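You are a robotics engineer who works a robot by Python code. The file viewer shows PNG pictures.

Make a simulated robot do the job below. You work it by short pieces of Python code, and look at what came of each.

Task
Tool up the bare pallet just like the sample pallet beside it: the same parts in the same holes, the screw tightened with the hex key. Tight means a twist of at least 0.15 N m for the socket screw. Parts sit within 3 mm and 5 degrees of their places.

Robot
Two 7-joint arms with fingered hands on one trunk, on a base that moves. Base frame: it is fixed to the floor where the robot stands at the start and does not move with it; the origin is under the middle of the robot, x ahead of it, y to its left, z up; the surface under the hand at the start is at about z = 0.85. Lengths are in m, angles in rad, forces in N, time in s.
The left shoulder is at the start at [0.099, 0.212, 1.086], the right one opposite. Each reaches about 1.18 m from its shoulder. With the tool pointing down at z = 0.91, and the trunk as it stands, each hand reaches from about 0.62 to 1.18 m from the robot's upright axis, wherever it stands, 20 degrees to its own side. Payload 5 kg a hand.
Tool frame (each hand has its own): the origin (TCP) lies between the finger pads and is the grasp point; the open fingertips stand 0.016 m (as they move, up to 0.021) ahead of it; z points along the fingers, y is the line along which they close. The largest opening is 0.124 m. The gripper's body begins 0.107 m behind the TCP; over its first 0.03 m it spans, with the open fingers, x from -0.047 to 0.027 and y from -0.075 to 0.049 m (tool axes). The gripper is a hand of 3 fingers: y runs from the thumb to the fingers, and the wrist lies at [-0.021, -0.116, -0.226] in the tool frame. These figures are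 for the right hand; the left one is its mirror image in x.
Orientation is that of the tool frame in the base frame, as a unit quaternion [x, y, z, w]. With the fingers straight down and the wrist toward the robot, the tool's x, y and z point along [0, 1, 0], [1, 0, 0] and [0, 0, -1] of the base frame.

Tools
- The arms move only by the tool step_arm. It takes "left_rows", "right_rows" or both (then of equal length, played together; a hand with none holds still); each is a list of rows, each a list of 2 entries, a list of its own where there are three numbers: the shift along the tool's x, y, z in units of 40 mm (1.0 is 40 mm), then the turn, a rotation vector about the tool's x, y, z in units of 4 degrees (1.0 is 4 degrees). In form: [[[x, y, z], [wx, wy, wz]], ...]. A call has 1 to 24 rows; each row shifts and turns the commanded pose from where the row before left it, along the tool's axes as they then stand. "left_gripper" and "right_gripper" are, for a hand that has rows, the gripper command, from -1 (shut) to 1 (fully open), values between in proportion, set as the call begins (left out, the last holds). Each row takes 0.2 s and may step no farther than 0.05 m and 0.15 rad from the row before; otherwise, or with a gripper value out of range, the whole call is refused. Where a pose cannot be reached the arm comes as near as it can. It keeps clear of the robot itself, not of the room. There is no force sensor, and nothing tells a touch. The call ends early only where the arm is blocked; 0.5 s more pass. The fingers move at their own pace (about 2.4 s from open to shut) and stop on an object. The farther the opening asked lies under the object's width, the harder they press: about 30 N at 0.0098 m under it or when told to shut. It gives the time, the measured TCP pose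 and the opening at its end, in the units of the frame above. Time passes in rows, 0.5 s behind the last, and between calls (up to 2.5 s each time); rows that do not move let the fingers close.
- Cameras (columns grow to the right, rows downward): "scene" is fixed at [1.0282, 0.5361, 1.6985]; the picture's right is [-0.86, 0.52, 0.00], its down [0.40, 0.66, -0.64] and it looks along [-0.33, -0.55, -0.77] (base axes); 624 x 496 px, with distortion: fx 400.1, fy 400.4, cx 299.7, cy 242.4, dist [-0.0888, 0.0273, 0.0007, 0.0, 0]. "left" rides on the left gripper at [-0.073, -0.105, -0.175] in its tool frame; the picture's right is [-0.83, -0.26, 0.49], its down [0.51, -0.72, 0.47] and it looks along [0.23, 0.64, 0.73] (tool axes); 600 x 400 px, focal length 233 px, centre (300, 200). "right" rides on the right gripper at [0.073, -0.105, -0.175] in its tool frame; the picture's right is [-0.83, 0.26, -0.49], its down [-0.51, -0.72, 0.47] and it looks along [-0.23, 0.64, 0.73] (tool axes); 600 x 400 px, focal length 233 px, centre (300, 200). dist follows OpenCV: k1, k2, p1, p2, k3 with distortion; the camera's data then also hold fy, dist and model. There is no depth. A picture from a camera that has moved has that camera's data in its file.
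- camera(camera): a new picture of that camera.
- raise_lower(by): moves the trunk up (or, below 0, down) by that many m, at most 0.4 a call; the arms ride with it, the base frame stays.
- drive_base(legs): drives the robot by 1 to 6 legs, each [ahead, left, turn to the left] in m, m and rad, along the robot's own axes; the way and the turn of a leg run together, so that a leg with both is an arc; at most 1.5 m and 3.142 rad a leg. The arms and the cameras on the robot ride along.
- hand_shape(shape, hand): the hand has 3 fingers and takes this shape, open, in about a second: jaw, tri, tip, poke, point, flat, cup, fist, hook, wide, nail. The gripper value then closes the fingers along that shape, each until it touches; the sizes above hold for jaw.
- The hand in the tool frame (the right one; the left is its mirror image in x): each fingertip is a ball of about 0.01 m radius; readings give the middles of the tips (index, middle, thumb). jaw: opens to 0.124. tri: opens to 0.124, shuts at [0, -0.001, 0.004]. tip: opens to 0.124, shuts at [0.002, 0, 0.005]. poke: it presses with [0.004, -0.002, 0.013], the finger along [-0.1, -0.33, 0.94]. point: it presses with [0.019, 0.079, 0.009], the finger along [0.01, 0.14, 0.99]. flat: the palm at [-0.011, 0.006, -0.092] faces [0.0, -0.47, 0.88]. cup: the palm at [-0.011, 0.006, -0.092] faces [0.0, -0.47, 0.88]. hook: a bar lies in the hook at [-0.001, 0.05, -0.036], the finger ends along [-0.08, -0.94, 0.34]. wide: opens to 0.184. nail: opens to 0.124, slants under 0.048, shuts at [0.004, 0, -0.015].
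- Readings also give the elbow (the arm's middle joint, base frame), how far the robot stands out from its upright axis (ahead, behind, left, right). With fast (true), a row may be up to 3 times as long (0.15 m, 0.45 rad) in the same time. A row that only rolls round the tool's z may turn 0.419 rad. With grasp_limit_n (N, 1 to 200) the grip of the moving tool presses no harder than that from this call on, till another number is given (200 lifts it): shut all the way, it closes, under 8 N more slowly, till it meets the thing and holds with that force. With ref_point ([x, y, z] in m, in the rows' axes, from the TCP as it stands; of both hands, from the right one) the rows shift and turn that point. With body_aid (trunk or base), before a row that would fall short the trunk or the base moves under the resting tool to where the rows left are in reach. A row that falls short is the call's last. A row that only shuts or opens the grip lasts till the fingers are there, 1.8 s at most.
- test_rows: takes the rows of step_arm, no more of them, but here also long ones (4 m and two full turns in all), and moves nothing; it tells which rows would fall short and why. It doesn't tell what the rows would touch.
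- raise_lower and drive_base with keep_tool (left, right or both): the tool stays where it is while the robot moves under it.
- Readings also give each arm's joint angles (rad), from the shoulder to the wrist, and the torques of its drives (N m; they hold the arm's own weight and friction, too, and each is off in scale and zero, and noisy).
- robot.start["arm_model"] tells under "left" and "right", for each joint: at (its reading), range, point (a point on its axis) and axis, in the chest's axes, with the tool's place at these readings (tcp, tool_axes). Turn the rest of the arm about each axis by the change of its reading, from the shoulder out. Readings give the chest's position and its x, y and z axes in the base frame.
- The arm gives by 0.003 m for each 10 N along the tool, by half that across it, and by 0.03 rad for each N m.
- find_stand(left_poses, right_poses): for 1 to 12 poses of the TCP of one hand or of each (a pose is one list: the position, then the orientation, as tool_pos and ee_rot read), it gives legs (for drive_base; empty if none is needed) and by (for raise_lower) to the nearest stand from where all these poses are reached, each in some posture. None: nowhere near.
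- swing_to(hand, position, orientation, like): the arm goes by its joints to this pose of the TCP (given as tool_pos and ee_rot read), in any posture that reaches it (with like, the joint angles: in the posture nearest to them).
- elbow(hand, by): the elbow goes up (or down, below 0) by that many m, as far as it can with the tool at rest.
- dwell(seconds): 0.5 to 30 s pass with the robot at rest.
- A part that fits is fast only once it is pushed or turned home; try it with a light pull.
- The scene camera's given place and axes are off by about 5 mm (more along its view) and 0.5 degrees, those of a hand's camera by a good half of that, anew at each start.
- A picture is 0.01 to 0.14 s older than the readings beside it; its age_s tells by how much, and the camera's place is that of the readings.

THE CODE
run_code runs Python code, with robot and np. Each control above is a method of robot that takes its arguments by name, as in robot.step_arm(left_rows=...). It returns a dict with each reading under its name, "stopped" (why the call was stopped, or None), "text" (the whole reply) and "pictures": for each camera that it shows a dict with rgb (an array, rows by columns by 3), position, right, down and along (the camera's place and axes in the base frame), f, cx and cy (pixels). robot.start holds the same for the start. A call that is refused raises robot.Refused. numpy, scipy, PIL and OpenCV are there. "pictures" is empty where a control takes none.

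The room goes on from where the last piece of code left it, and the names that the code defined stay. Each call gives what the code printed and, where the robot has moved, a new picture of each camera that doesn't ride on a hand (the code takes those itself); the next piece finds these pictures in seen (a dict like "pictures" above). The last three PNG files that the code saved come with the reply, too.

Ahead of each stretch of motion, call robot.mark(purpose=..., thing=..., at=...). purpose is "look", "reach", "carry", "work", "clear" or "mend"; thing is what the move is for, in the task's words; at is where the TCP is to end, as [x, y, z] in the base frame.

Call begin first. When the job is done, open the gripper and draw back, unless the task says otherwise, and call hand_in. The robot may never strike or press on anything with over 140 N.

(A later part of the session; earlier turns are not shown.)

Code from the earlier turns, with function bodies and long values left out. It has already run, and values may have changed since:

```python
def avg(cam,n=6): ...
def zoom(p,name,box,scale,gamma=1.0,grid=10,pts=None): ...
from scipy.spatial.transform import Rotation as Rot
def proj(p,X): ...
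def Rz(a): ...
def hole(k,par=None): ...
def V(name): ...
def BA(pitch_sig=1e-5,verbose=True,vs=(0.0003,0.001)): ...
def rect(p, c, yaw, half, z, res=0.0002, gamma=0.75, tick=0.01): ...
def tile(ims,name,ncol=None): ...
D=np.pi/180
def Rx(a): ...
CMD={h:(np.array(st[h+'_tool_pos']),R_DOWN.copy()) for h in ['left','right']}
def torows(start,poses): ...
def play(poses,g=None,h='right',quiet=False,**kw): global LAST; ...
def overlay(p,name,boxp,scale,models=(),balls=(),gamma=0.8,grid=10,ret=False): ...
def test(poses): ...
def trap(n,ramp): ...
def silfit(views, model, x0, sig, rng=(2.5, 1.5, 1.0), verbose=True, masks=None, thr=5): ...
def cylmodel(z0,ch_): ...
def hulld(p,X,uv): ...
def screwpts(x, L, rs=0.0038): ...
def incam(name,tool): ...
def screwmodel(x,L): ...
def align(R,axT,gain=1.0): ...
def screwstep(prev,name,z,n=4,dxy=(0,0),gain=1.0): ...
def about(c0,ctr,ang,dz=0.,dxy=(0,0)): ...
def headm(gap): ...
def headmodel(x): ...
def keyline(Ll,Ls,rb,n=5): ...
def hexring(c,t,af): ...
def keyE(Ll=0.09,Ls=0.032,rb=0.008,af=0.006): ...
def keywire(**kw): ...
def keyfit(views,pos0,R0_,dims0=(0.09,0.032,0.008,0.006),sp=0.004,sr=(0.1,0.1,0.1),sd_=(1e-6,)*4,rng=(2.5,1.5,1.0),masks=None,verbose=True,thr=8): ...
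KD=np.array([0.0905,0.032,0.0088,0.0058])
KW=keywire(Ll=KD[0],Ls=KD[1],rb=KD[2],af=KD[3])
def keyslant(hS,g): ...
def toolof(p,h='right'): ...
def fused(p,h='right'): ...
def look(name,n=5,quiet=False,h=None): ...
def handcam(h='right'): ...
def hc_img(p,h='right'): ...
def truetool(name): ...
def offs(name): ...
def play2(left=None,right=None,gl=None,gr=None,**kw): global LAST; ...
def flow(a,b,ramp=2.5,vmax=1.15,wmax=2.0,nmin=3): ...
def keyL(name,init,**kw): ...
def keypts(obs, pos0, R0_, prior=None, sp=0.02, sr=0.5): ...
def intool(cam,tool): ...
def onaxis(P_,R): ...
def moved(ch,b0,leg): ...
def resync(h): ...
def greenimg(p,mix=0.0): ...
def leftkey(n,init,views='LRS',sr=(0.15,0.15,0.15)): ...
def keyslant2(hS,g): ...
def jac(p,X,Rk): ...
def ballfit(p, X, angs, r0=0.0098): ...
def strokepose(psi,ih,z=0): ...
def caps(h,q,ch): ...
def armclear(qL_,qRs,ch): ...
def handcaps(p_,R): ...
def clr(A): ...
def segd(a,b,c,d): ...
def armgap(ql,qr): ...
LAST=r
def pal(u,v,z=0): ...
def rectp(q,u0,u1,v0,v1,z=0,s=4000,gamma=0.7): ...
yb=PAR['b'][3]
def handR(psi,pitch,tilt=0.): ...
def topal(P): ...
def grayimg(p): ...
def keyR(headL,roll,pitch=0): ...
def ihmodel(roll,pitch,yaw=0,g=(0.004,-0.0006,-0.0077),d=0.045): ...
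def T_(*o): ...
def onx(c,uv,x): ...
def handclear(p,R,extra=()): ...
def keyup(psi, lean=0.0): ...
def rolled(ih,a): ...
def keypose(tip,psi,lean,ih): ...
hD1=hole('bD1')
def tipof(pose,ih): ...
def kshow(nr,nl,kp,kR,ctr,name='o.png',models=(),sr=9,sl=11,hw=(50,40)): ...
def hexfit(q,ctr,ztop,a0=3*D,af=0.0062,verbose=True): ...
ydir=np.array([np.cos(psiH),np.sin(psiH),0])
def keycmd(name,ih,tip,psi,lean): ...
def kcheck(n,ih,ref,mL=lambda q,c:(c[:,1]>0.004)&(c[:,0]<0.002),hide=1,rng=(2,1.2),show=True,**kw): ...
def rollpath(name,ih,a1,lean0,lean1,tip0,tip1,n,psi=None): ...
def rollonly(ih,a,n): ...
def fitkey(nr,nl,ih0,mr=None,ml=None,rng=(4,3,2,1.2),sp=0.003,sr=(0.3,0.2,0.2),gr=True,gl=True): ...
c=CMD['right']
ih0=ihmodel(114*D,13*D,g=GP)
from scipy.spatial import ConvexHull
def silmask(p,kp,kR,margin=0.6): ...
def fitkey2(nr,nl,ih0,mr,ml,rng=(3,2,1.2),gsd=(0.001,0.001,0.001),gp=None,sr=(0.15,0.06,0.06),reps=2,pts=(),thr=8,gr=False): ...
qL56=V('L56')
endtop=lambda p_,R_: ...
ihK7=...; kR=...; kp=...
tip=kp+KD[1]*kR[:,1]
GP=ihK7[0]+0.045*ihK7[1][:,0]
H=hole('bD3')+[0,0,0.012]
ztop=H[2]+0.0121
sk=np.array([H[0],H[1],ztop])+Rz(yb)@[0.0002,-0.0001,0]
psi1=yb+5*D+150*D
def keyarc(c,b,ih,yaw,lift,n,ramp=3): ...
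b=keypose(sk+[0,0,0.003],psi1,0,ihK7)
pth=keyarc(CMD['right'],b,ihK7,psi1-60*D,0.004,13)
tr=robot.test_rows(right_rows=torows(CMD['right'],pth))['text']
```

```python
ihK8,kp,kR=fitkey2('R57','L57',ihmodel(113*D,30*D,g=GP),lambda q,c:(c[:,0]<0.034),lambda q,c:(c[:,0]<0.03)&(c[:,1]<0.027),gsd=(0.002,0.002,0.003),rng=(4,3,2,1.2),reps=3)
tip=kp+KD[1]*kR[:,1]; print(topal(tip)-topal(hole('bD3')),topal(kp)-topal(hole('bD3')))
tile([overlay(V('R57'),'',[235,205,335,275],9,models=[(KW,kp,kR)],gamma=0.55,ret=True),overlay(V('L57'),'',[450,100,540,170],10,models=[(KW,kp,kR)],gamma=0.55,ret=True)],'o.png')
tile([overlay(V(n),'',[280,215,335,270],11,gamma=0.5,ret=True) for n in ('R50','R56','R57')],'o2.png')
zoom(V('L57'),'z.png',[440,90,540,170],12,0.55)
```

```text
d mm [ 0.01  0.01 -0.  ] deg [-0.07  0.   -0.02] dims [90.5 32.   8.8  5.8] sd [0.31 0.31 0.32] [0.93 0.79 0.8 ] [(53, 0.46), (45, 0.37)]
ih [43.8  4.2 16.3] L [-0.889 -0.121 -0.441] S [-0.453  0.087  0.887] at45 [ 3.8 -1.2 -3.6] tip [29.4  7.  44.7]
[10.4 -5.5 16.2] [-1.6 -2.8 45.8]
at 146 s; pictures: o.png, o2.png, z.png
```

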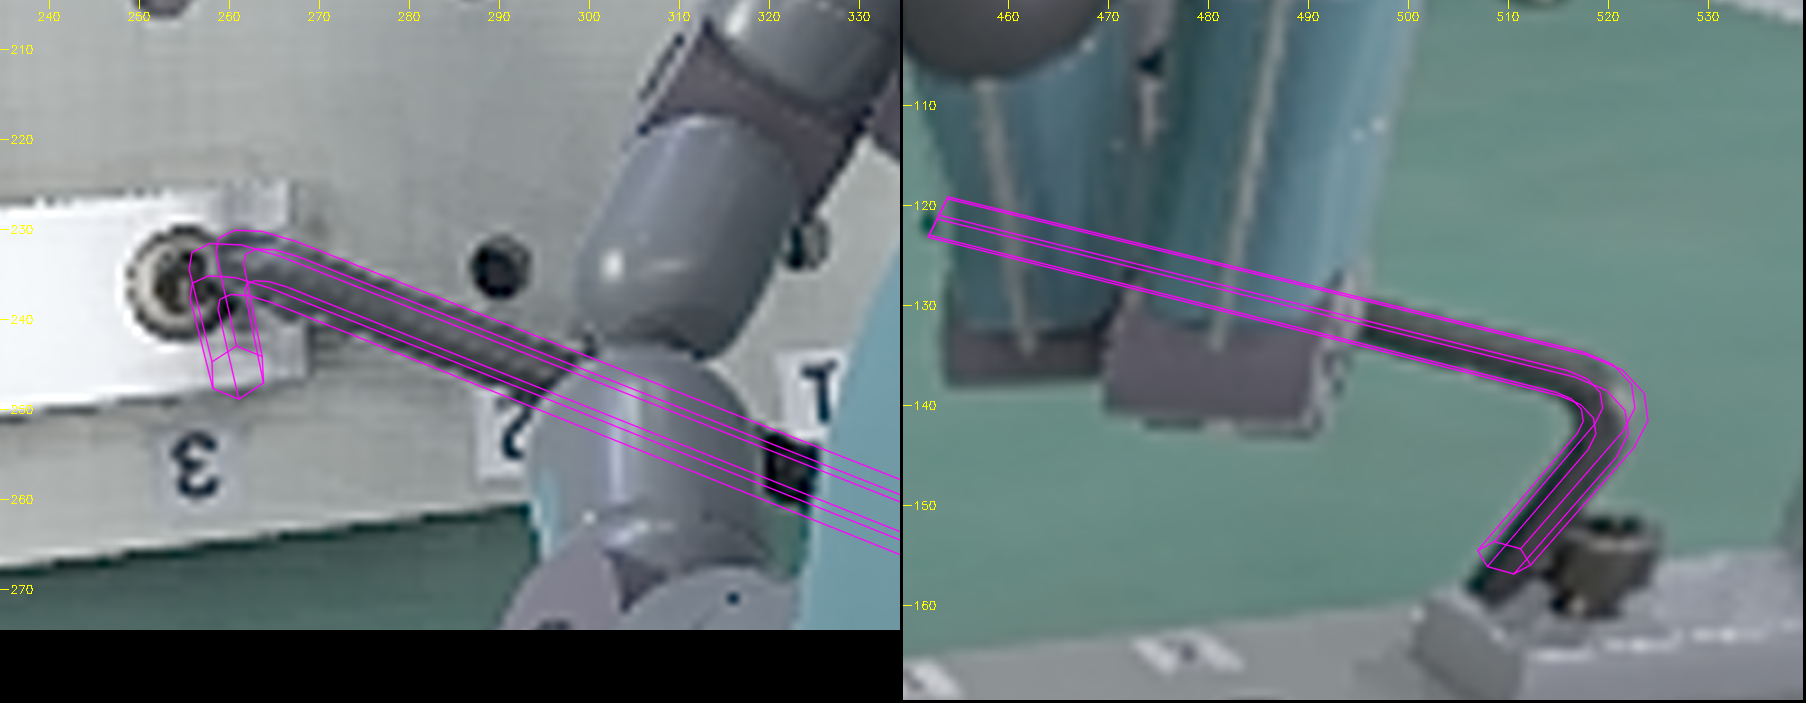

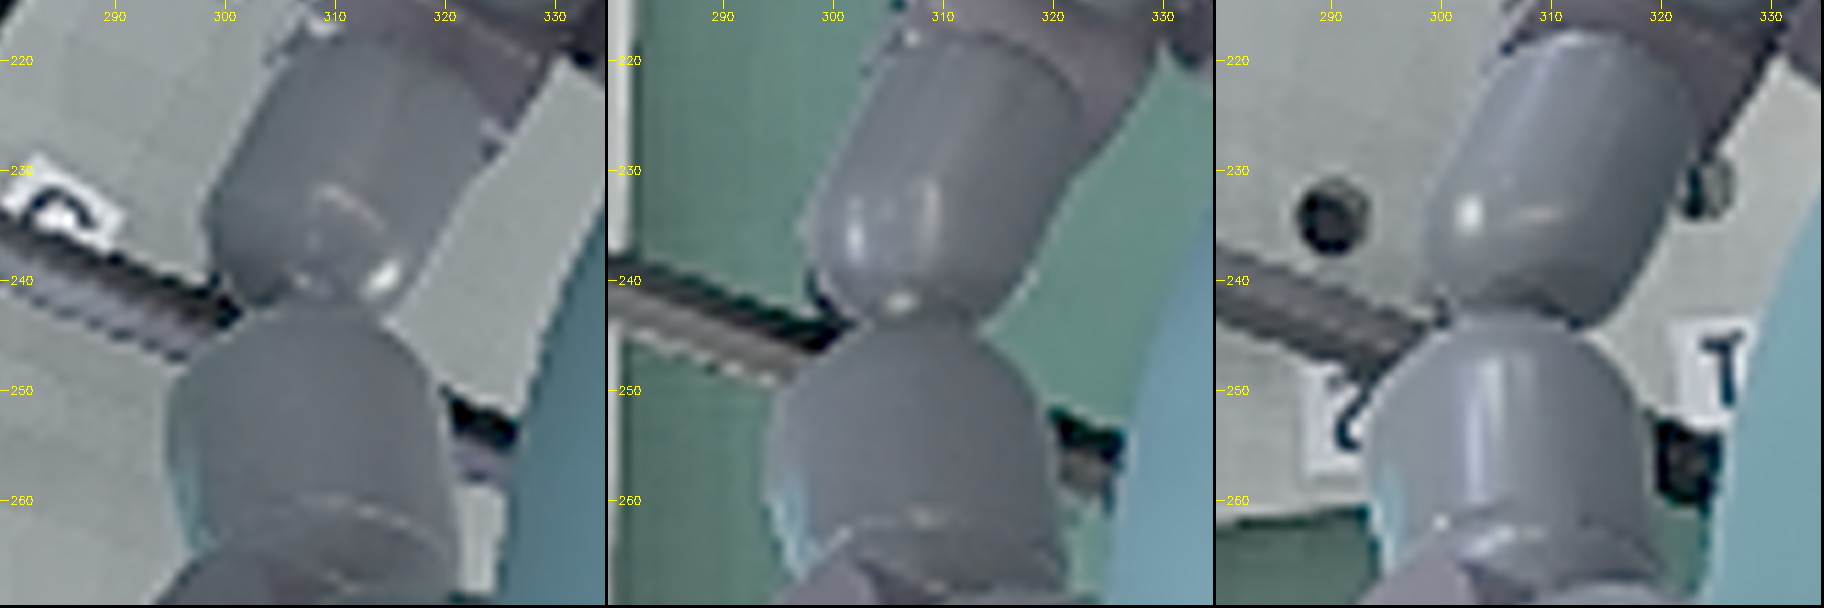

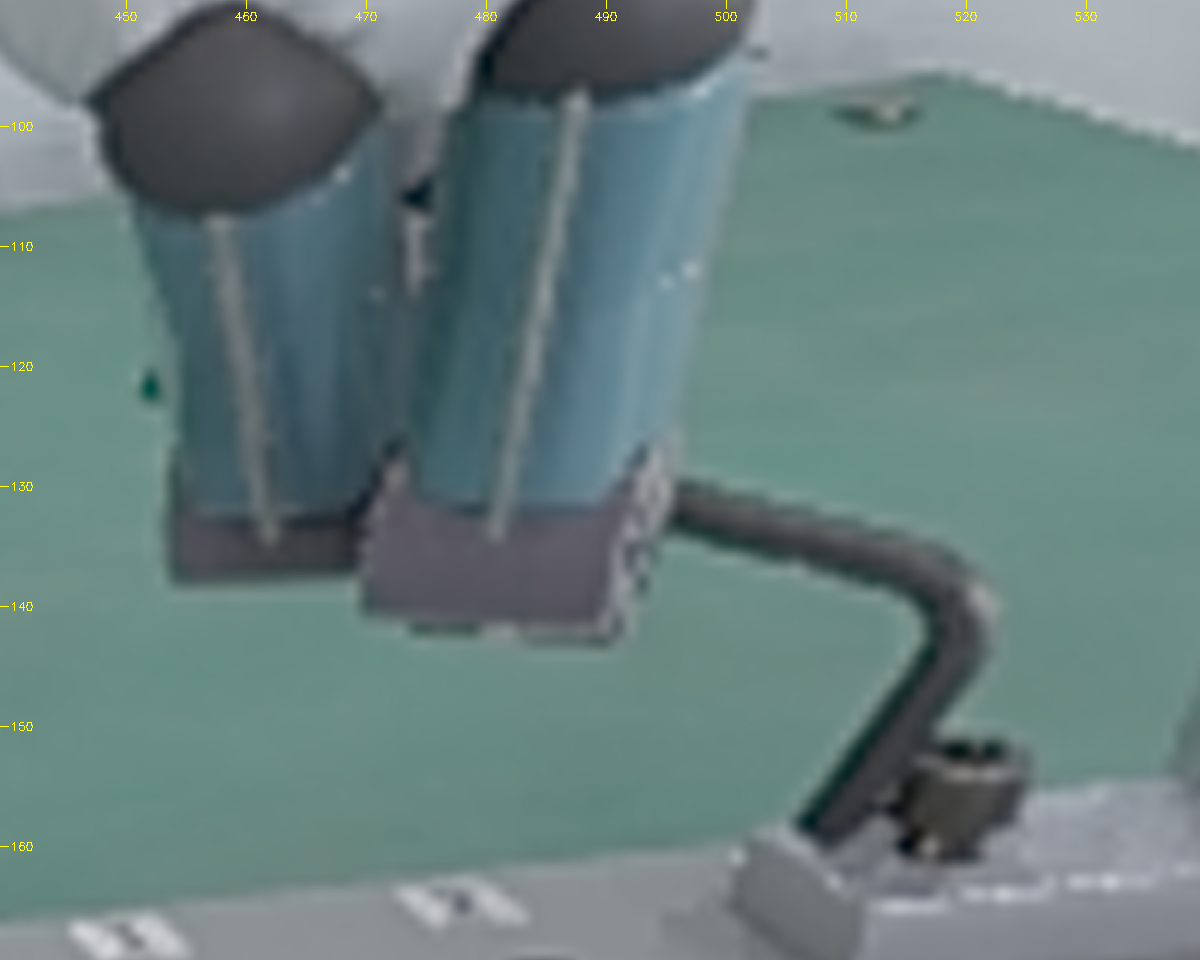

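```python
qL=V('L57')
ptsc=[lambda p_,R_:(proj(qL,np.array([p_+KD[1]*R_[:,1]]))[0]-[508.3,159.3])/0.6]
for ro in (100,113,125):
    ih_,kp,kR=fitkey2('R57','L57',ihmodel(ro*D,30*D,g=GP+[-0.001,0,0.001]),lambda q,c:(c[:,0]<0.034)&(c[:,1]<0.004),lambda q,c:(c[:,0]<0.03)&(c[:,1]<0.027),gsd=(0.004,0.002,0.003),rng=(3,2,1.2),reps=3,pts=ptsc)
    tip=kp+KD[1]*kR[:,1]; print(topal(tip)-topal(hole('bD3')),topal(kp)-topal(hole('bD3')))
    if ro==113: ihK8,k8,K8=ih_,kp,kR
tile([overlay(V('R57'),'',[235,205,335,275],9,models=[(KW,k8,K8)],gamma=0.55,ret=True),overlay(V('L57'),'',[450,100,540,170],10,models=[(KW,k8,K8)],gamma=0.55,ret=True)],'o.png')
tile([overlay(V('R51'),'',[40,40,135,90],10,gamma=0.6,ret=True),overlay(V('L56'),'',[440,105,485,135],18,gamma=0.6,ret=True),overlay(V('L54'),'',[432,132,477,162],18,gamma=0.6,ret=True),overlay(V('L55'),'',[432,132,477,162],18,gamma=0.6,ret=True)],'o2.png',2)
```

```text
d mm [0.24 0.04 0.38] deg [ 0.77  0.68 -0.17] dims [90.5 32.   8.8  5.8] sd [0.43 0.36 0.33] [2.54 0.91 1.03] [(23, 0.58), (48, 0.26)]
ih [42.3 -2.2 21.9] L [-0.793  0.082 -0.604] S [-0.443  0.602  0.664] at45 [ 6.6  1.5 -5.2] tip [28.1 17.1 43.2]
[  2.5 -11.4  13.5] [ 5.8  0.8 42.9]
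 d mm [-0.08  0.04  0.06] deg [-0.36 -0.4  -0.14] dims [90.5 32.   8.8  5.8] sd [0.43 0.36 0.32] [2.41 0.84 1.02] [(20, 0.66), (48, 0.25)]
ih [42.5 -2.1 21.8] L [-0.788  0.097 -0.607] S [-0.452  0.58   0.678] at45 [ 7.   2.2 -5.5] tip [28.  16.4 43.5]
[  3.2 -11.1  13.4] [ 5.6  0.9 43. ]
 d mm [-0.11  0.03 -0.04] deg [-0.46 -0.4  -0.08] dims [90.5 32.   8.8  5.8] sd [0.46 0.36 0.38] [2.55 0.94 1.03] [(19, 0.63), (48, 0.26)]
ih [42.4 -2.3 22. ] L [-0.788  0.094 -0.608] S [-0.447  0.592  0.67 ] at45 [ 6.9  1.9 -5.3] tip [28.1 16.6 43.5]
[  3.  -11.1  13.3] [ 5.8  1.  42.8]
at 146 s; pictures: o.png, o2.png
```

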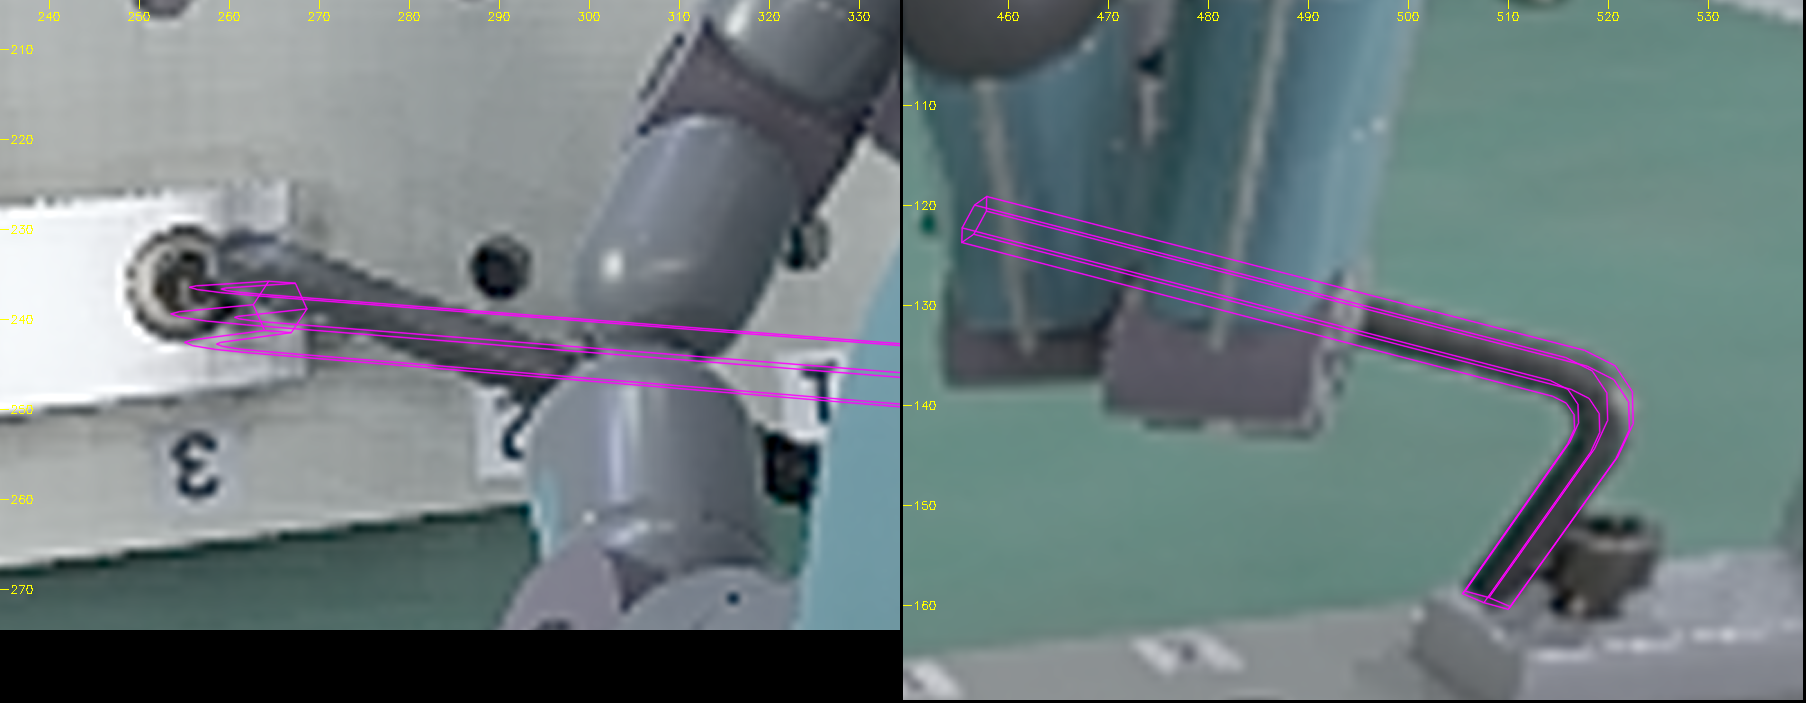

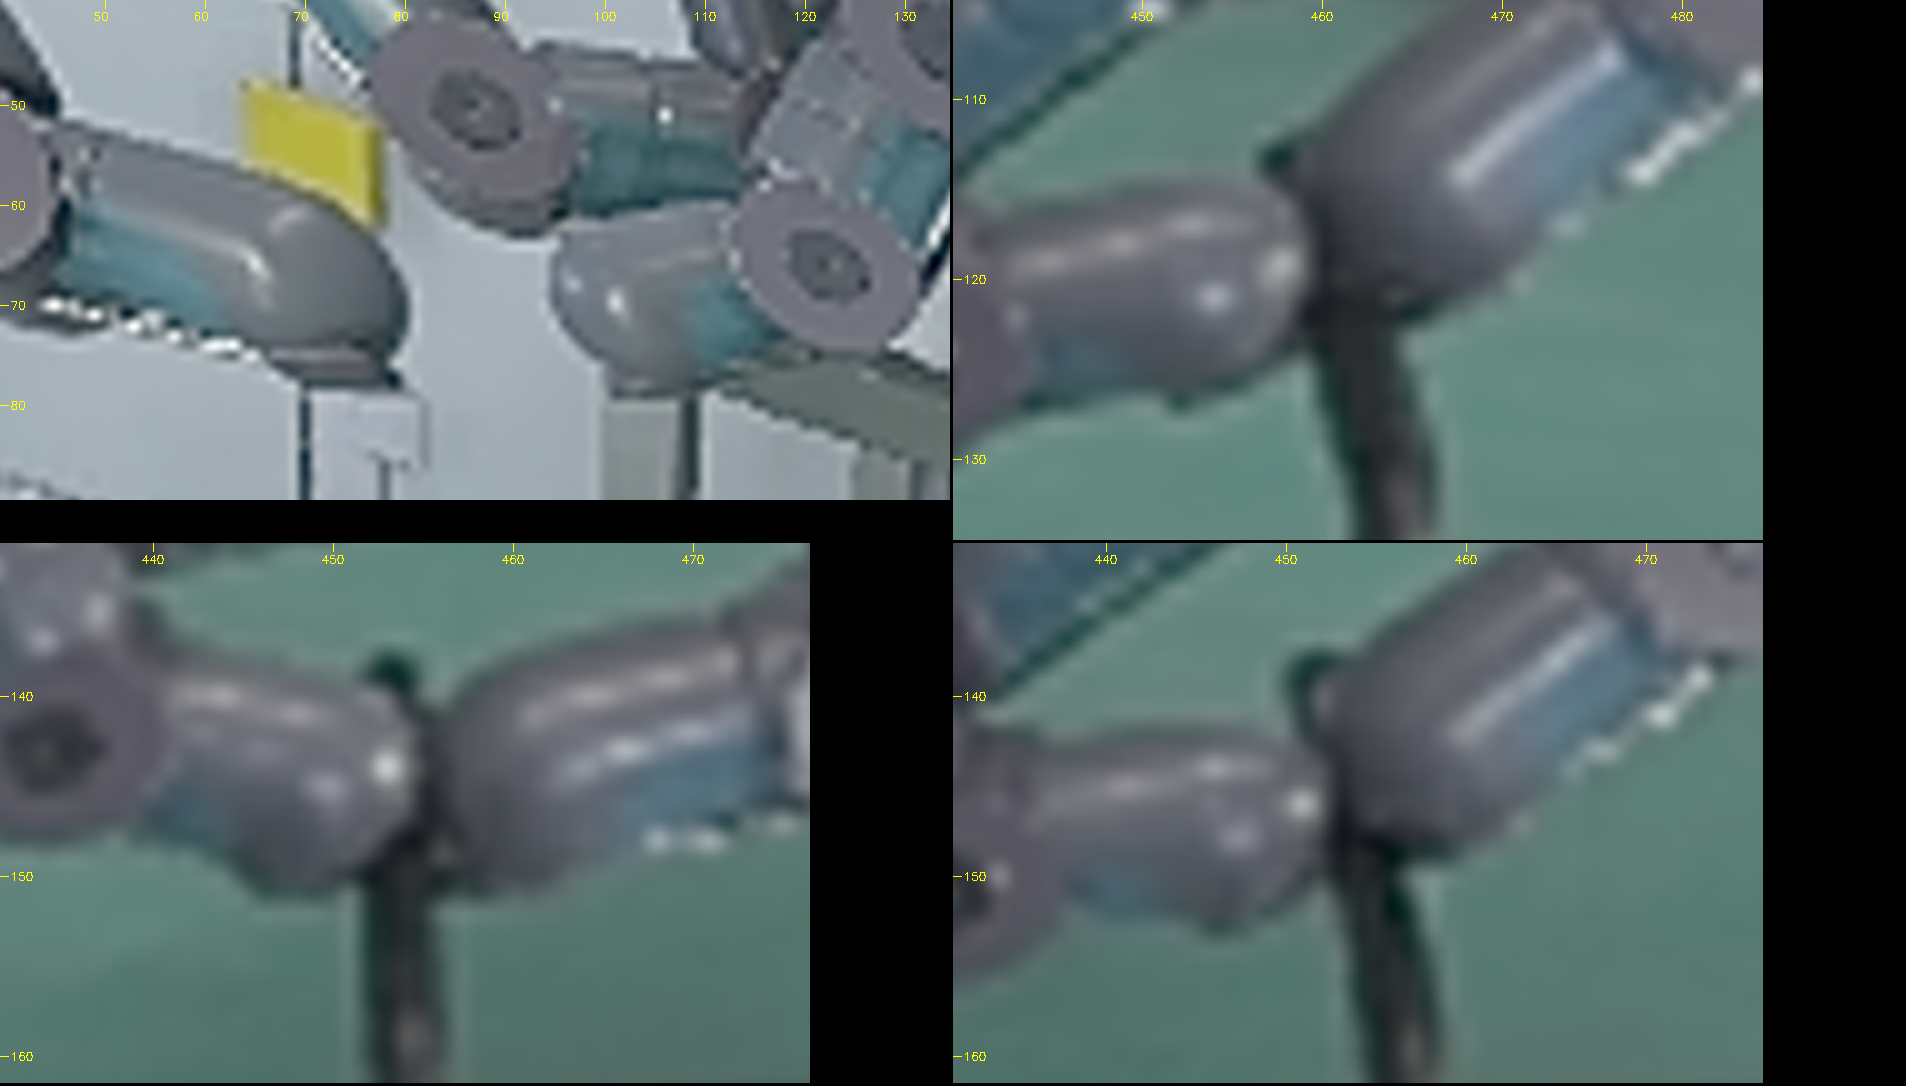

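```python
qR57=V('R57')
def online(q,pts,sd=0.3):
    def f(p_,R_):
        u=proj(q,np.array([p_+0.01*R_[:,0],p_+0.06*R_[:,0]])); t=(u[1]-u[0])/np.linalg.norm(u[1]-u[0]); return (np.array(pts)-u[0])@np.array([-t[1],t[0]])/sd
    return f
leftmost=lambda p_,R_:np.array([(proj(qR57,keyE(*KD).reshape(-1,3)@R_.T+p_)[:,0].min()-258.3)/0.5])
ptsc2=ptsc+[online(qR57,[(270,236.3),(290,243.7),(322.5,256.3)],0.15),leftmost]
ihK8,k8,K8=fitkey2('R57','L57',ihmodel(113*D,30*D,g=GP+[-0.001,0,0.001]),lambda q,c:(c[:,0]<0.034)&(c[:,0]>0.012),lambda q,c:(c[:,0]<0.03)&(c[:,1]<0.027),gsd=(0.004,0.002,0.003),rng=(3,2,1.2,1.0),reps=4,pts=ptsc2)
tip=k8+KD[1]*K8[:,1]; print(topal(tip)-topal(hole('bD3')),topal(k8)-topal(hole('bD3')))
tile([overlay(V('R57'),'',[235,205,335,275],9,models=[(KW,k8,K8)],gamma=0.55,ret=True),overlay(V('L57'),'',[450,100,540,170],10,models=[(KW,k8,K8)],gamma=0.55,ret=True)],'o.png')
for s_ in (0.035,0.04,0.045,0.05): print(s_,((ihK8[0]+s_*ihK8[1][:,0])*1000).round(1))
print(LAST['right_fingertips'], robot.camera(camera='right')['right_fingertips'])
```

```text
d mm [ 0.03 -0.    0.  ] deg [ 0.12  0.   -0.  ] dims [90.5 32.   8.8  5.8] sd [0.33 0.31 0.13] [2.74 0.2  0.87] [(26, 0.28), (47, 0.2)]
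ih [42.6  3.9 15.8] L [-0.886 -0.111 -0.451] S [-0.438  0.521  0.732] at45 [ 2.8 -1.1 -4.5] tip [28.6 20.5 39.2]
[ -1.5 -14.   15.8] [-0.8 -3.8 46.1]
0.035 [11.6 -0.  -0. ]
0.04 [ 7.2 -0.6 -2.3]
0.045 [ 2.8 -1.1 -4.5]
0.05 [-1.6 -1.7 -6.8]
Traceback (most recent call last):
  File "code121", line 12, in <module>
    print(LAST['right_fingertips'], robot.camera(camera='right')['right_fingertips'])
                                    ~~~~~~~~~~~~~~~~~~~~~~~~~~~~^^^^^^^^^^^^^^^^^^^^
KeyError: 'right_fingertips'
at 146 s; pictures: o.png
```

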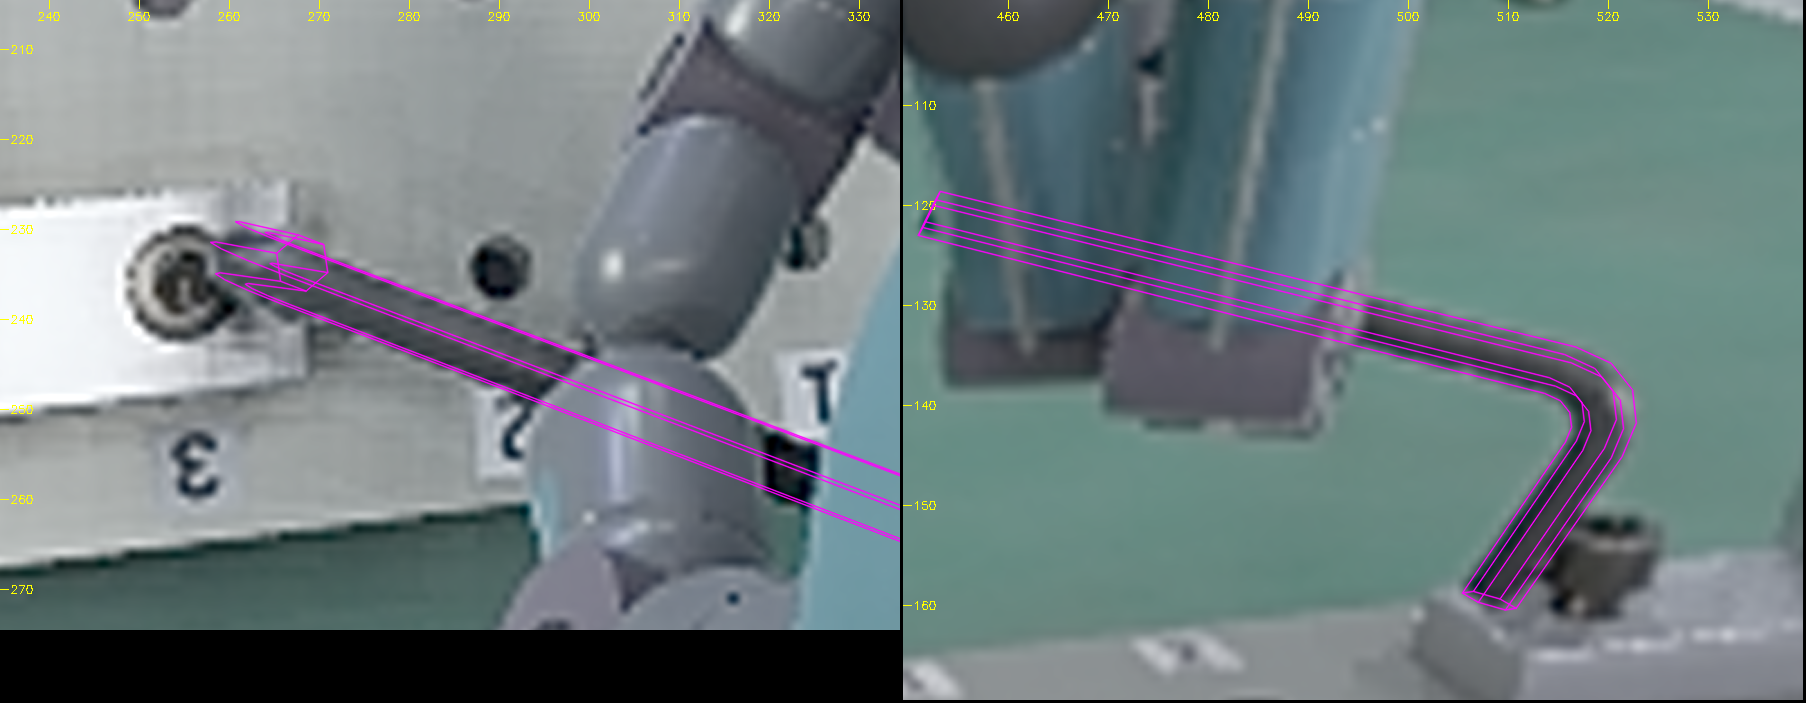

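```python
tp,tR=truetool('R57')
K8b=K8@Rx(-10*D); tipb=k8+KD[1]*K8b[:,1]; print('tip alt',topal(tipb)-topal(hole('bD3')),'S in tool',tR.T@K8b[:,1])
g8=k8+0.045*K8[:,0]; slope=np.arcsin(K8[2,0]); print('slope',slope/D,topal(g8))
ax=np.cross(K8[:,0],[0,0,-1.]); ax/=np.linalg.norm(ax)
tipb[2]=H[2]+0.001
ang=slope+8*D; c=CMD['right']; pth=[]
for v in trap(6,2):
    g_=tipb+Rot.from_rotvec(ax*ang*v).as_matrix()@(g8-tipb)+[0,0,-0.0015*v]; pth.append((c[0]+g_-g8,c[1]))
print([(topal(p_)-topal(c[0])).tolist() for p_,_ in pth],handclear(*pth[-1]))
assert pth[-1][0][2]<c[0][2]-0.01
robot.mark(purpose='mend',thing='hex key',at=[float(x) for x in pth[-1][0]])
r=play(pth)
look('R58'); look('L58'); BA(vs=(0.0008,0.002),verbose=False); offs('R58')
tile([overlay(V('R58'),'',[235,205,335,275],9,gamma=0.55,ret=True),overlay(V('L58'),'',[435,105,535,175],9,gamma=0.55,ret=True)],'o.png')
```

```text
tip alt [  3.4 -11.4  15.4] S in tool [-0.4582  0.3665  0.8098]
slope 15.827836320116834 [139.6  38.   58.4]
[[0.6999999999999886, -1.2999999999999972, -1.2999999999999972], [2.299999999999983, -4.299999999999997, -4.600000000000001], [4.0, -7.600000000000001, -8.899999999999999], [5.599999999999994, -10.600000000000001, -13.399999999999999], [6.799999999999983, -12.8, -17.6], [7.199999999999989, -13.600000000000001, -19.299999999999997]] (0.0289, 4, 0)
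t 147.3 pos [ 0.8188 -0.4279  0.9119] err mm [-0.4  1.5  0.3] rot err [-0.003   0.0041  0.0033] w 0.0002
  q [1.902, 0.688, -1.745, 1.122, 1.702, -1.651, -2.161] tau [47.72, 2.14, 17.57, -0.23, 0.06, -0.63, -0.09] tips [[0.006, 0.0075, -0.0152], [-0.0127, -0.004, -0.0687], [0.0034, -0.012, -0.0156]]
R58 19 bA1 bA2 bA3 bA4 bA5 bA6 bB1 bB2 bB3 bB4 bB5 bB6 bC1 bC2 bC3 bC5 bC6 bD5 bD6 r 0.004
L58 10 bA1 bA2 bB1 bB2 bB3 bC1 bC2 bC3 bC4 bD2 r 0.0037
true-cmd mm [0.51 1.56 0.42] [-0.0023  0.0025  0.0014] true [ 0.8197 -0.4278  0.912 ]
at 147 s; pictures: scene, o.png
```

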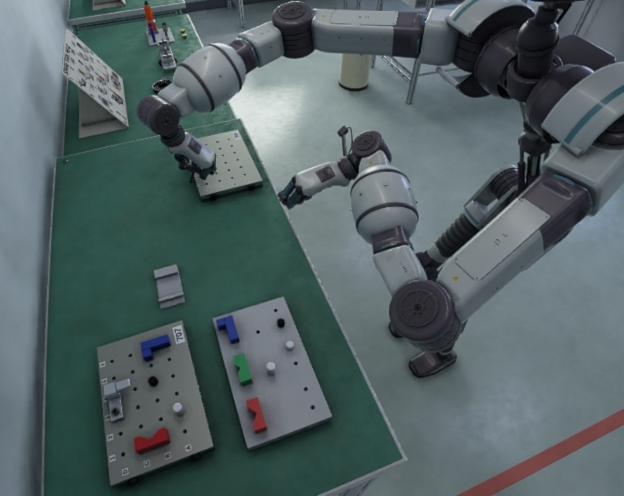

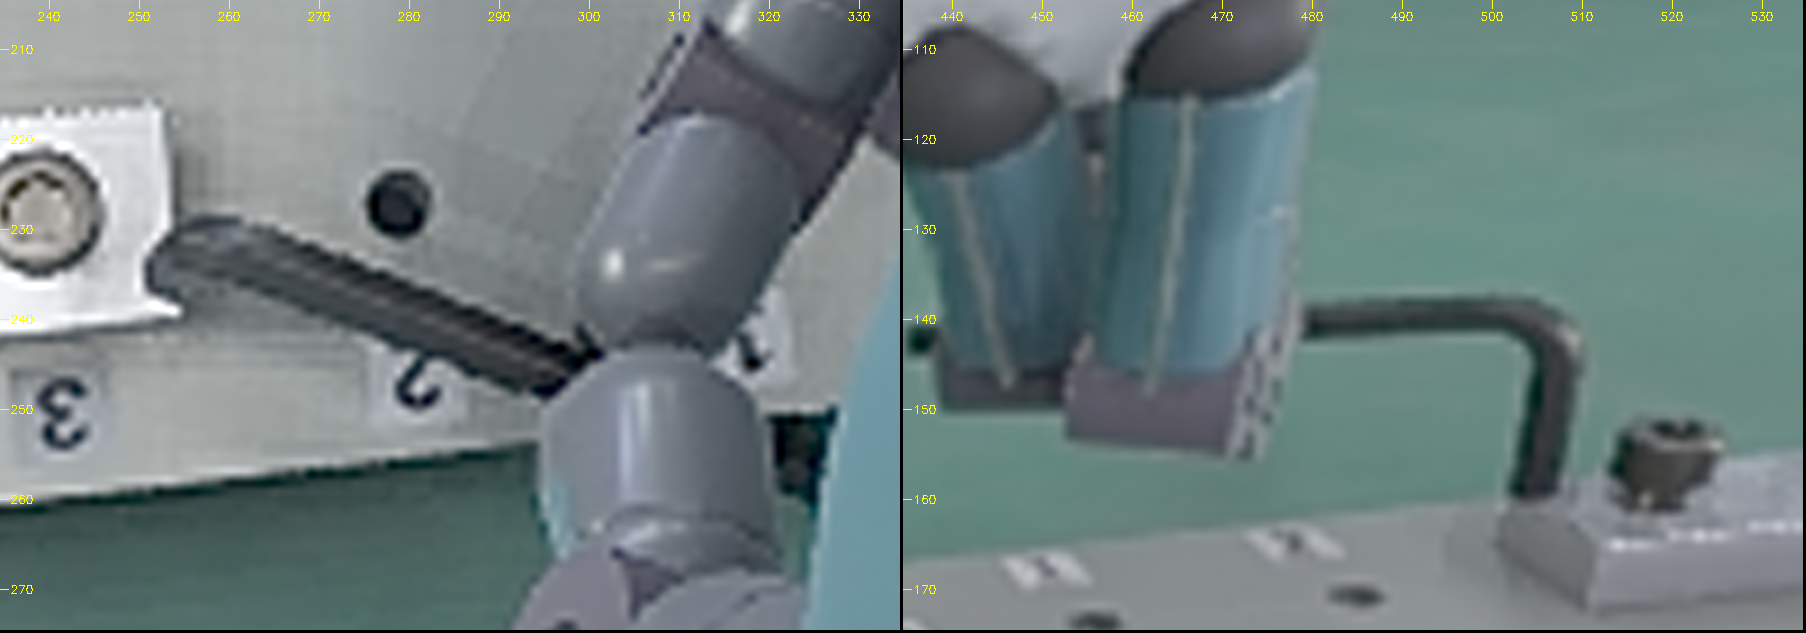

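```python
ihK9,k9,K9=fitkey2('R58','L58',ihmodel(113*D,5*D,g=GP),lambda q,c:(c[:,0]<0.036),lambda q,c:(c[:,0]<0.03)&(c[:,1]<0.029),gsd=(0.002,0.002,0.003),rng=(3,2,1.2,1.0),reps=3)
tip=k9+KD[1]*K9[:,1]; print(topal(tip)-topal(hole('bD3')),topal(k9)-topal(hole('bD3')))
tile([overlay(V('R58'),'',[235,205,335,275],9,models=[(KW,k9,K9)],gamma=0.55,ret=True),overlay(V('L58'),'',[430,105,530,175],9,models=[(KW,k9,K9)],gamma=0.55,ret=True)],'o.png')
q=V('R58'); q['rgb']=avg('right',10)['rgb']
tile([rect(q,H,yb,0.009,ztop,res=0.000025,gamma=0.9,tick=0),rect(V('R57'),H,yb,0.009,ztop,res=0.000025,gamma=0.7,tick=0)],'h.png')
```

```text
d mm [ 0.08 -0.12 -0.02] deg [-0.21 -0.1   0.33] dims [90.5 32.   8.8  5.8] sd [0.27 0.31 0.18] [0.63 0.47 0.77] [(57, 0.2), (54, 0.22)]
ih [47.  -4.2  0.8] L [-0.988  0.061 -0.14 ] S [-0.111  0.347  0.931] at45 [ 2.5 -1.4 -5.5] tip [43.4  6.9 30.6]
[  6.9 -13.2  12.8] [  7.1 -16.5  44.7]
at 147 s; pictures: o.png, h.png
```

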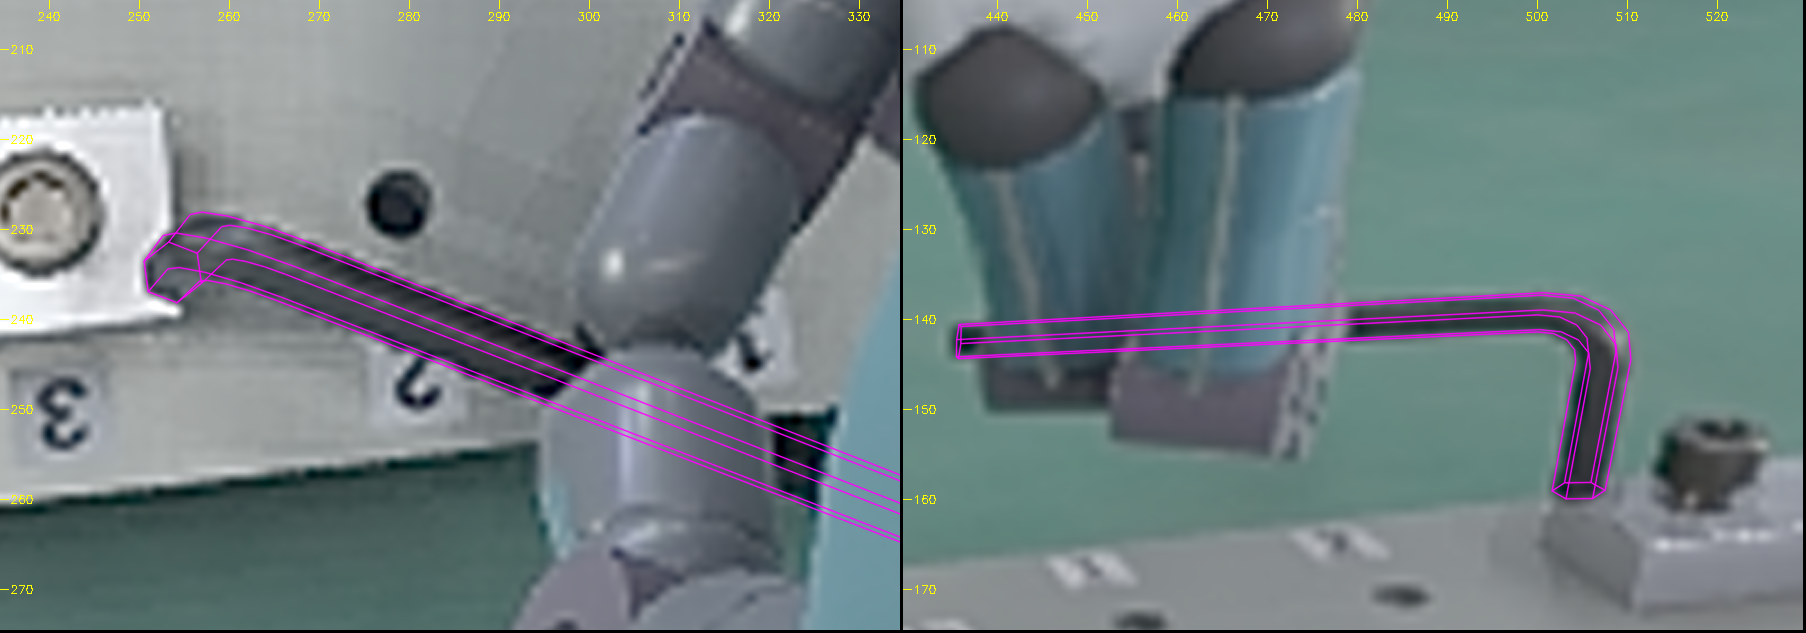

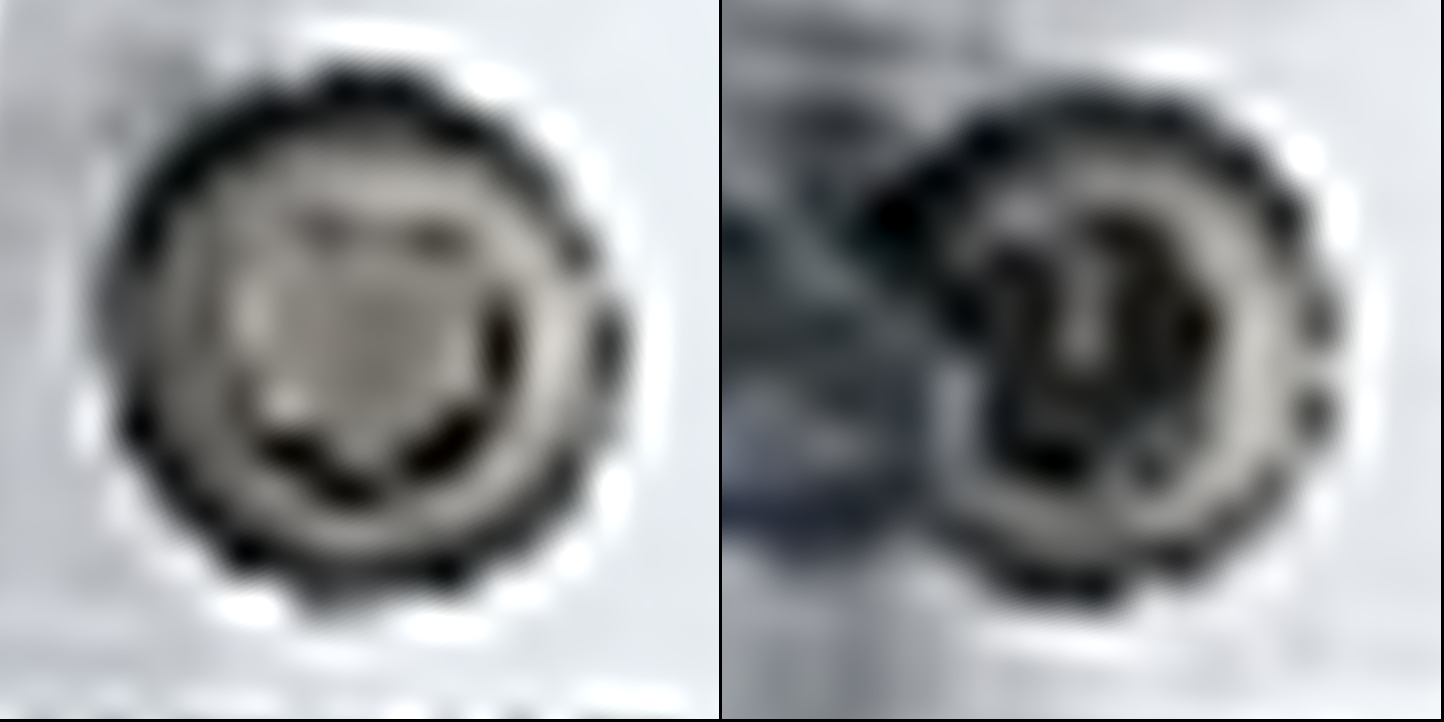

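```python
r=play([CMD['right']]*2,g=-1,grasp_limit_n=12)
look('R59',quiet=True); look('L59',quiet=True); BA(vs=(0.0008,0.002),verbose=False); offs('R59')
mr_=lambda q,c:(c[:,0]<0.036); ml_=lambda q,c:(c[:,0]<0.03)&(c[:,1]<0.029)
ihK10,k9,K9=fitkey2('R59','L59',ihK9,mr_,ml_,gsd=(0.002,0.002,0.003),rng=(3,2,1.2,1.0),reps=3)
tip=k9+KD[1]*K9[:,1]; print(topal(tip)-topal(hole('bD3')),topal(k9)-topal(hole('bD3')))
tile([overlay(V('R59'),'',[235,205,335,275],9,models=[(KW,k9,K9)],gamma=0.55,ret=True),overlay(V('L59'),'',[430,105,530,175],9,models=[(KW,k9,K9)],gamma=0.55,ret=True)],'o.png')
tile([overlay(V(n),'',[280,215,335,270],11,gamma=0.5,ret=True) for n in ('R43','R58','R59')],'o2.png')
```

```text
t 148.1 pos [ 0.8188 -0.428   0.9121] err mm [-0.4  1.4  0.5] rot err [-0.0018  0.0023  0.003 ] w 0.0002
  q [1.904, 0.688, -1.745, 1.122, 1.702, -1.651, -2.161] tau [47.47, 1.9, 17.52, -0.48, 0.12, -0.67, -0.14] tips [[0.006, 0.0075, -0.0152], [-0.0125, -0.0014, -0.0693], [0.0029, -0.0108, -0.0156]]
true-cmd mm [0.45 1.21 0.62] [-0.0022  0.0018  0.0014] true [ 0.8197 -0.4281  0.9122]
 d mm [ 0. -0.  0.] deg [ 0.01  0.01 -0.  ] dims [90.5 32.   8.8  5.8] sd [0.27 0.31 0.17] [0.67 0.44 0.75] [(64, 0.27), (53, 0.23)]
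ih [46.8 -4.2  0.9] L [-0.99   0.062 -0.127] S [-0.098  0.346  0.933] at45 [ 2.3 -1.4 -4.9] tip [43.7  6.9 30.7]
[  6.8 -12.6  12.9] [  7.2 -16.3  44.7]
at 148 s; pictures: scene, o.png, o2.png
```

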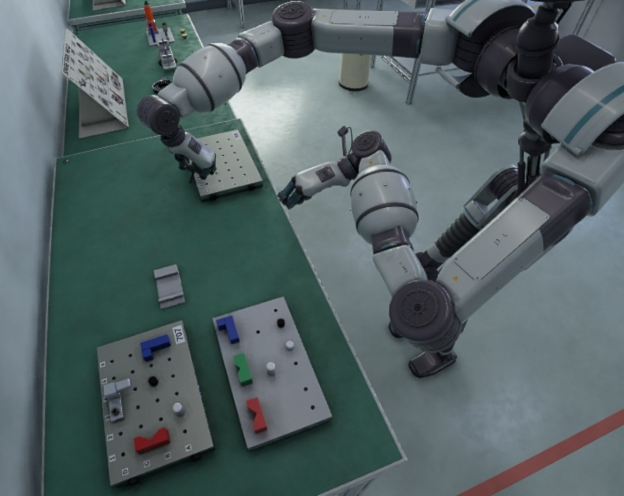

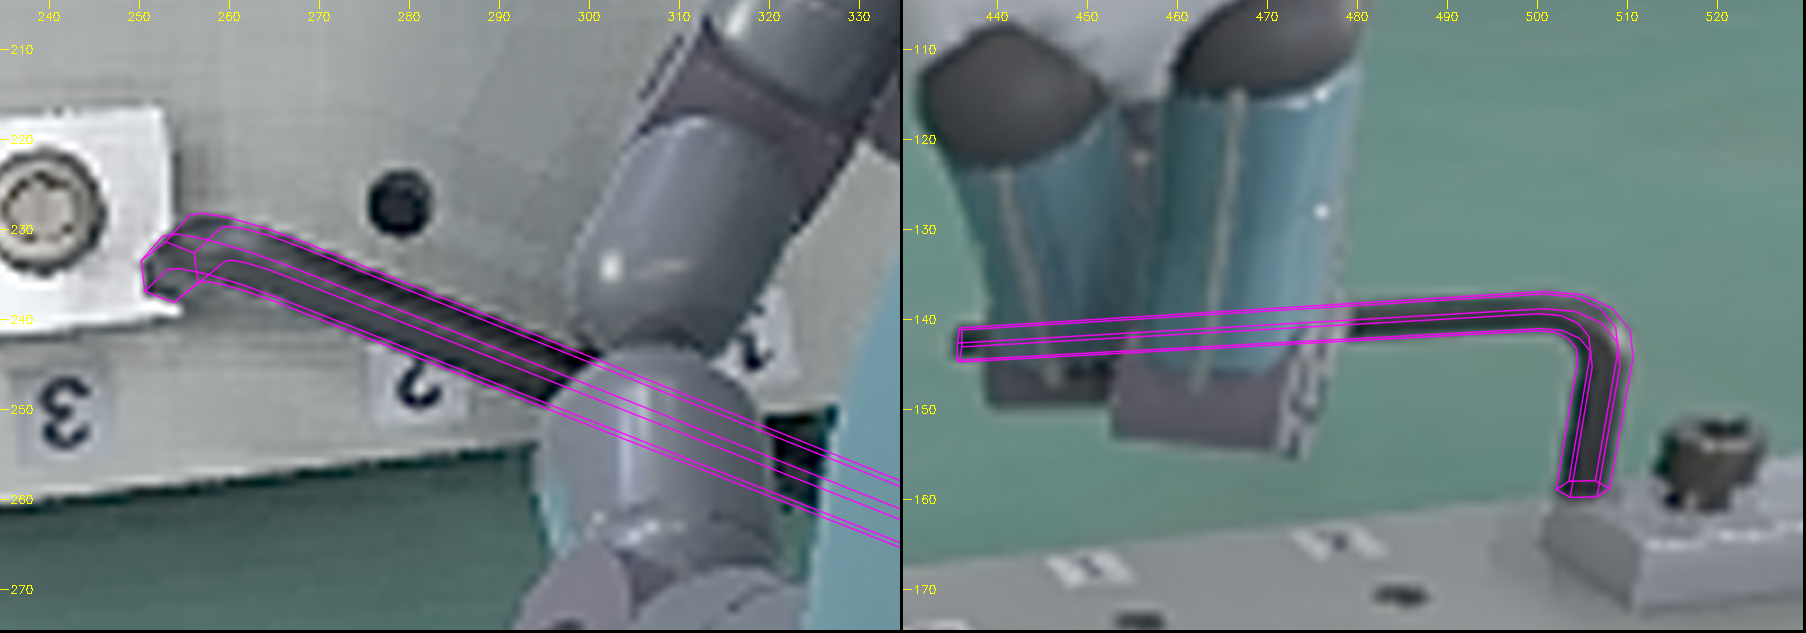

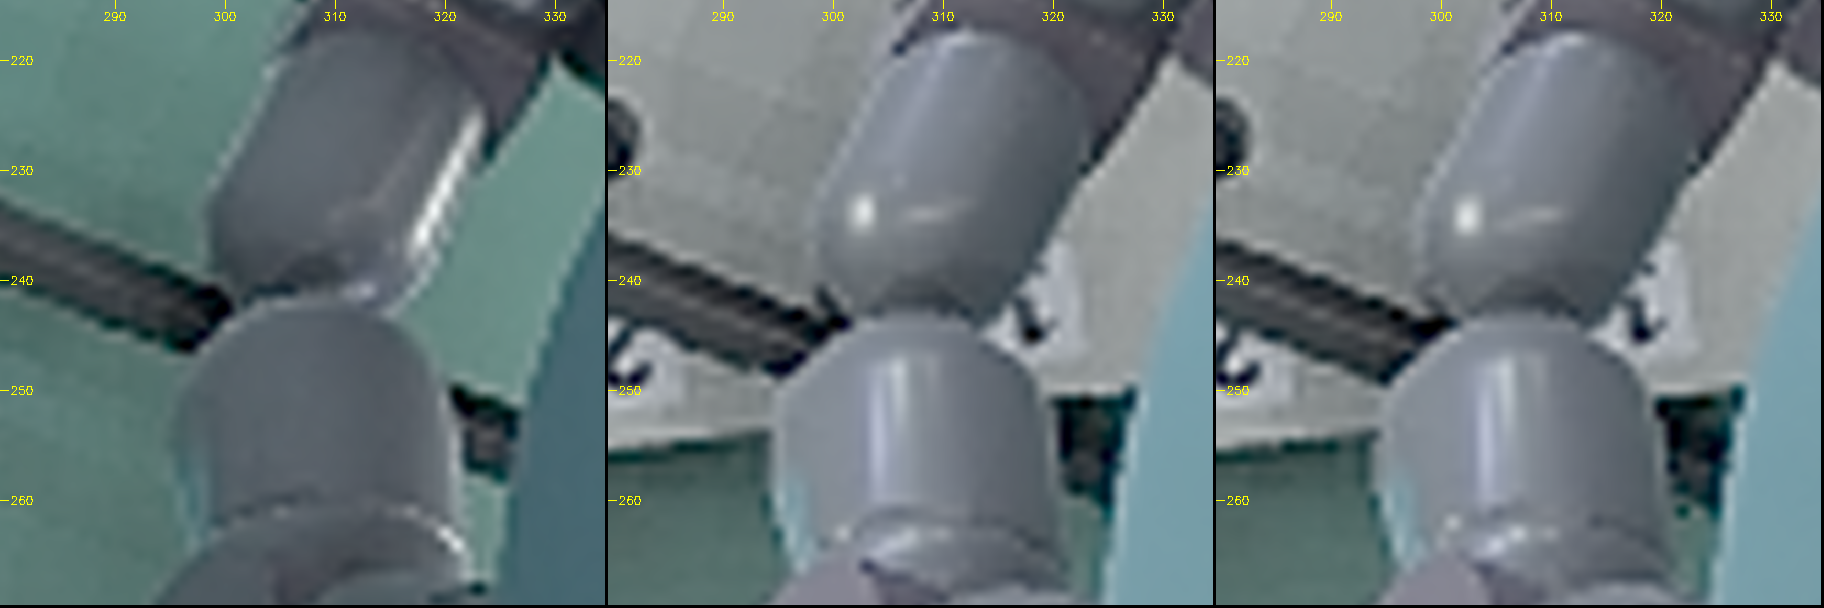

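```python
c=CMD['right']; xh_=np.array([np.cos(psi1+np.pi/2),np.sin(psi1+np.pi/2),0])
robot.mark(purpose='carry',thing='hex key',at=[float(x) for x in keypose(sk,psi1,0,ihK10)[0]])
r=play([(c[0]+xh_*0.003*v+[0,0,0.011*v],c[1]) for v in trap(4,1.5)])
look('R60',quiet=True); look('L60',quiet=True); BA(vs=(0.0008,0.002),verbose=False); offs('R60')
ihK11,k9,K9=fitkey2('R60','L60',ihK10,mr_,ml_,gsd=(0.002,0.002,0.003),rng=(4,3,2,1.2,1.0),reps=3)
tip=k9+KD[1]*K9[:,1]; print(topal(tip)-topal(hole('bD3')),topal(k9)-topal(hole('bD3')))
tile([overlay(V('R60'),'',[235,205,335,275],9,models=[(KW,k9,K9)],gamma=0.55,ret=True),overlay(V('L60'),'',[430,105,530,175],9,models=[(KW,k9,K9)],gamma=0.55,ret=True)],'o.png')
```

```text
t 149.3 pos [ 0.8174 -0.4309  0.9226] err mm [-0.1  0.9  0. ] rot err [-0.0018  0.0023  0.003 ] w 0.0002
  q [1.913, 0.696, -1.738, 1.131, 1.702, -1.665, -2.161] tau [47.28, 1.03, 17.75, -0.84, 0.18, -0.76, -0.1] tips [[0.006, 0.0075, -0.0152], [-0.0114, -0.003, -0.0704], [0.0029, -0.0108, -0.0156]]
true-cmd mm [ 0.75  0.91 -0.28] [-0.002   0.002   0.0019] true [ 0.8183 -0.4309  0.9223]
 d mm [-0.04  0.03 -0.  ] deg [ 0.09 -0.03 -0.08] dims [90.5 32.   8.8  5.8] sd [0.29 0.32 0.18] [0.71 0.45 0.8 ] [(62, 0.23), (53, 0.28)]
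ih [46.6 -4.1  0.9] L [-0.991  0.063 -0.122] S [-0.093  0.349  0.933] at45 [ 2.  -1.3 -4.6] tip [43.6  7.  30.7]
[ 5.8 -9.8 22.9] [  6.4 -13.5  54.7]
at 149 s; pictures: scene, o.png
```

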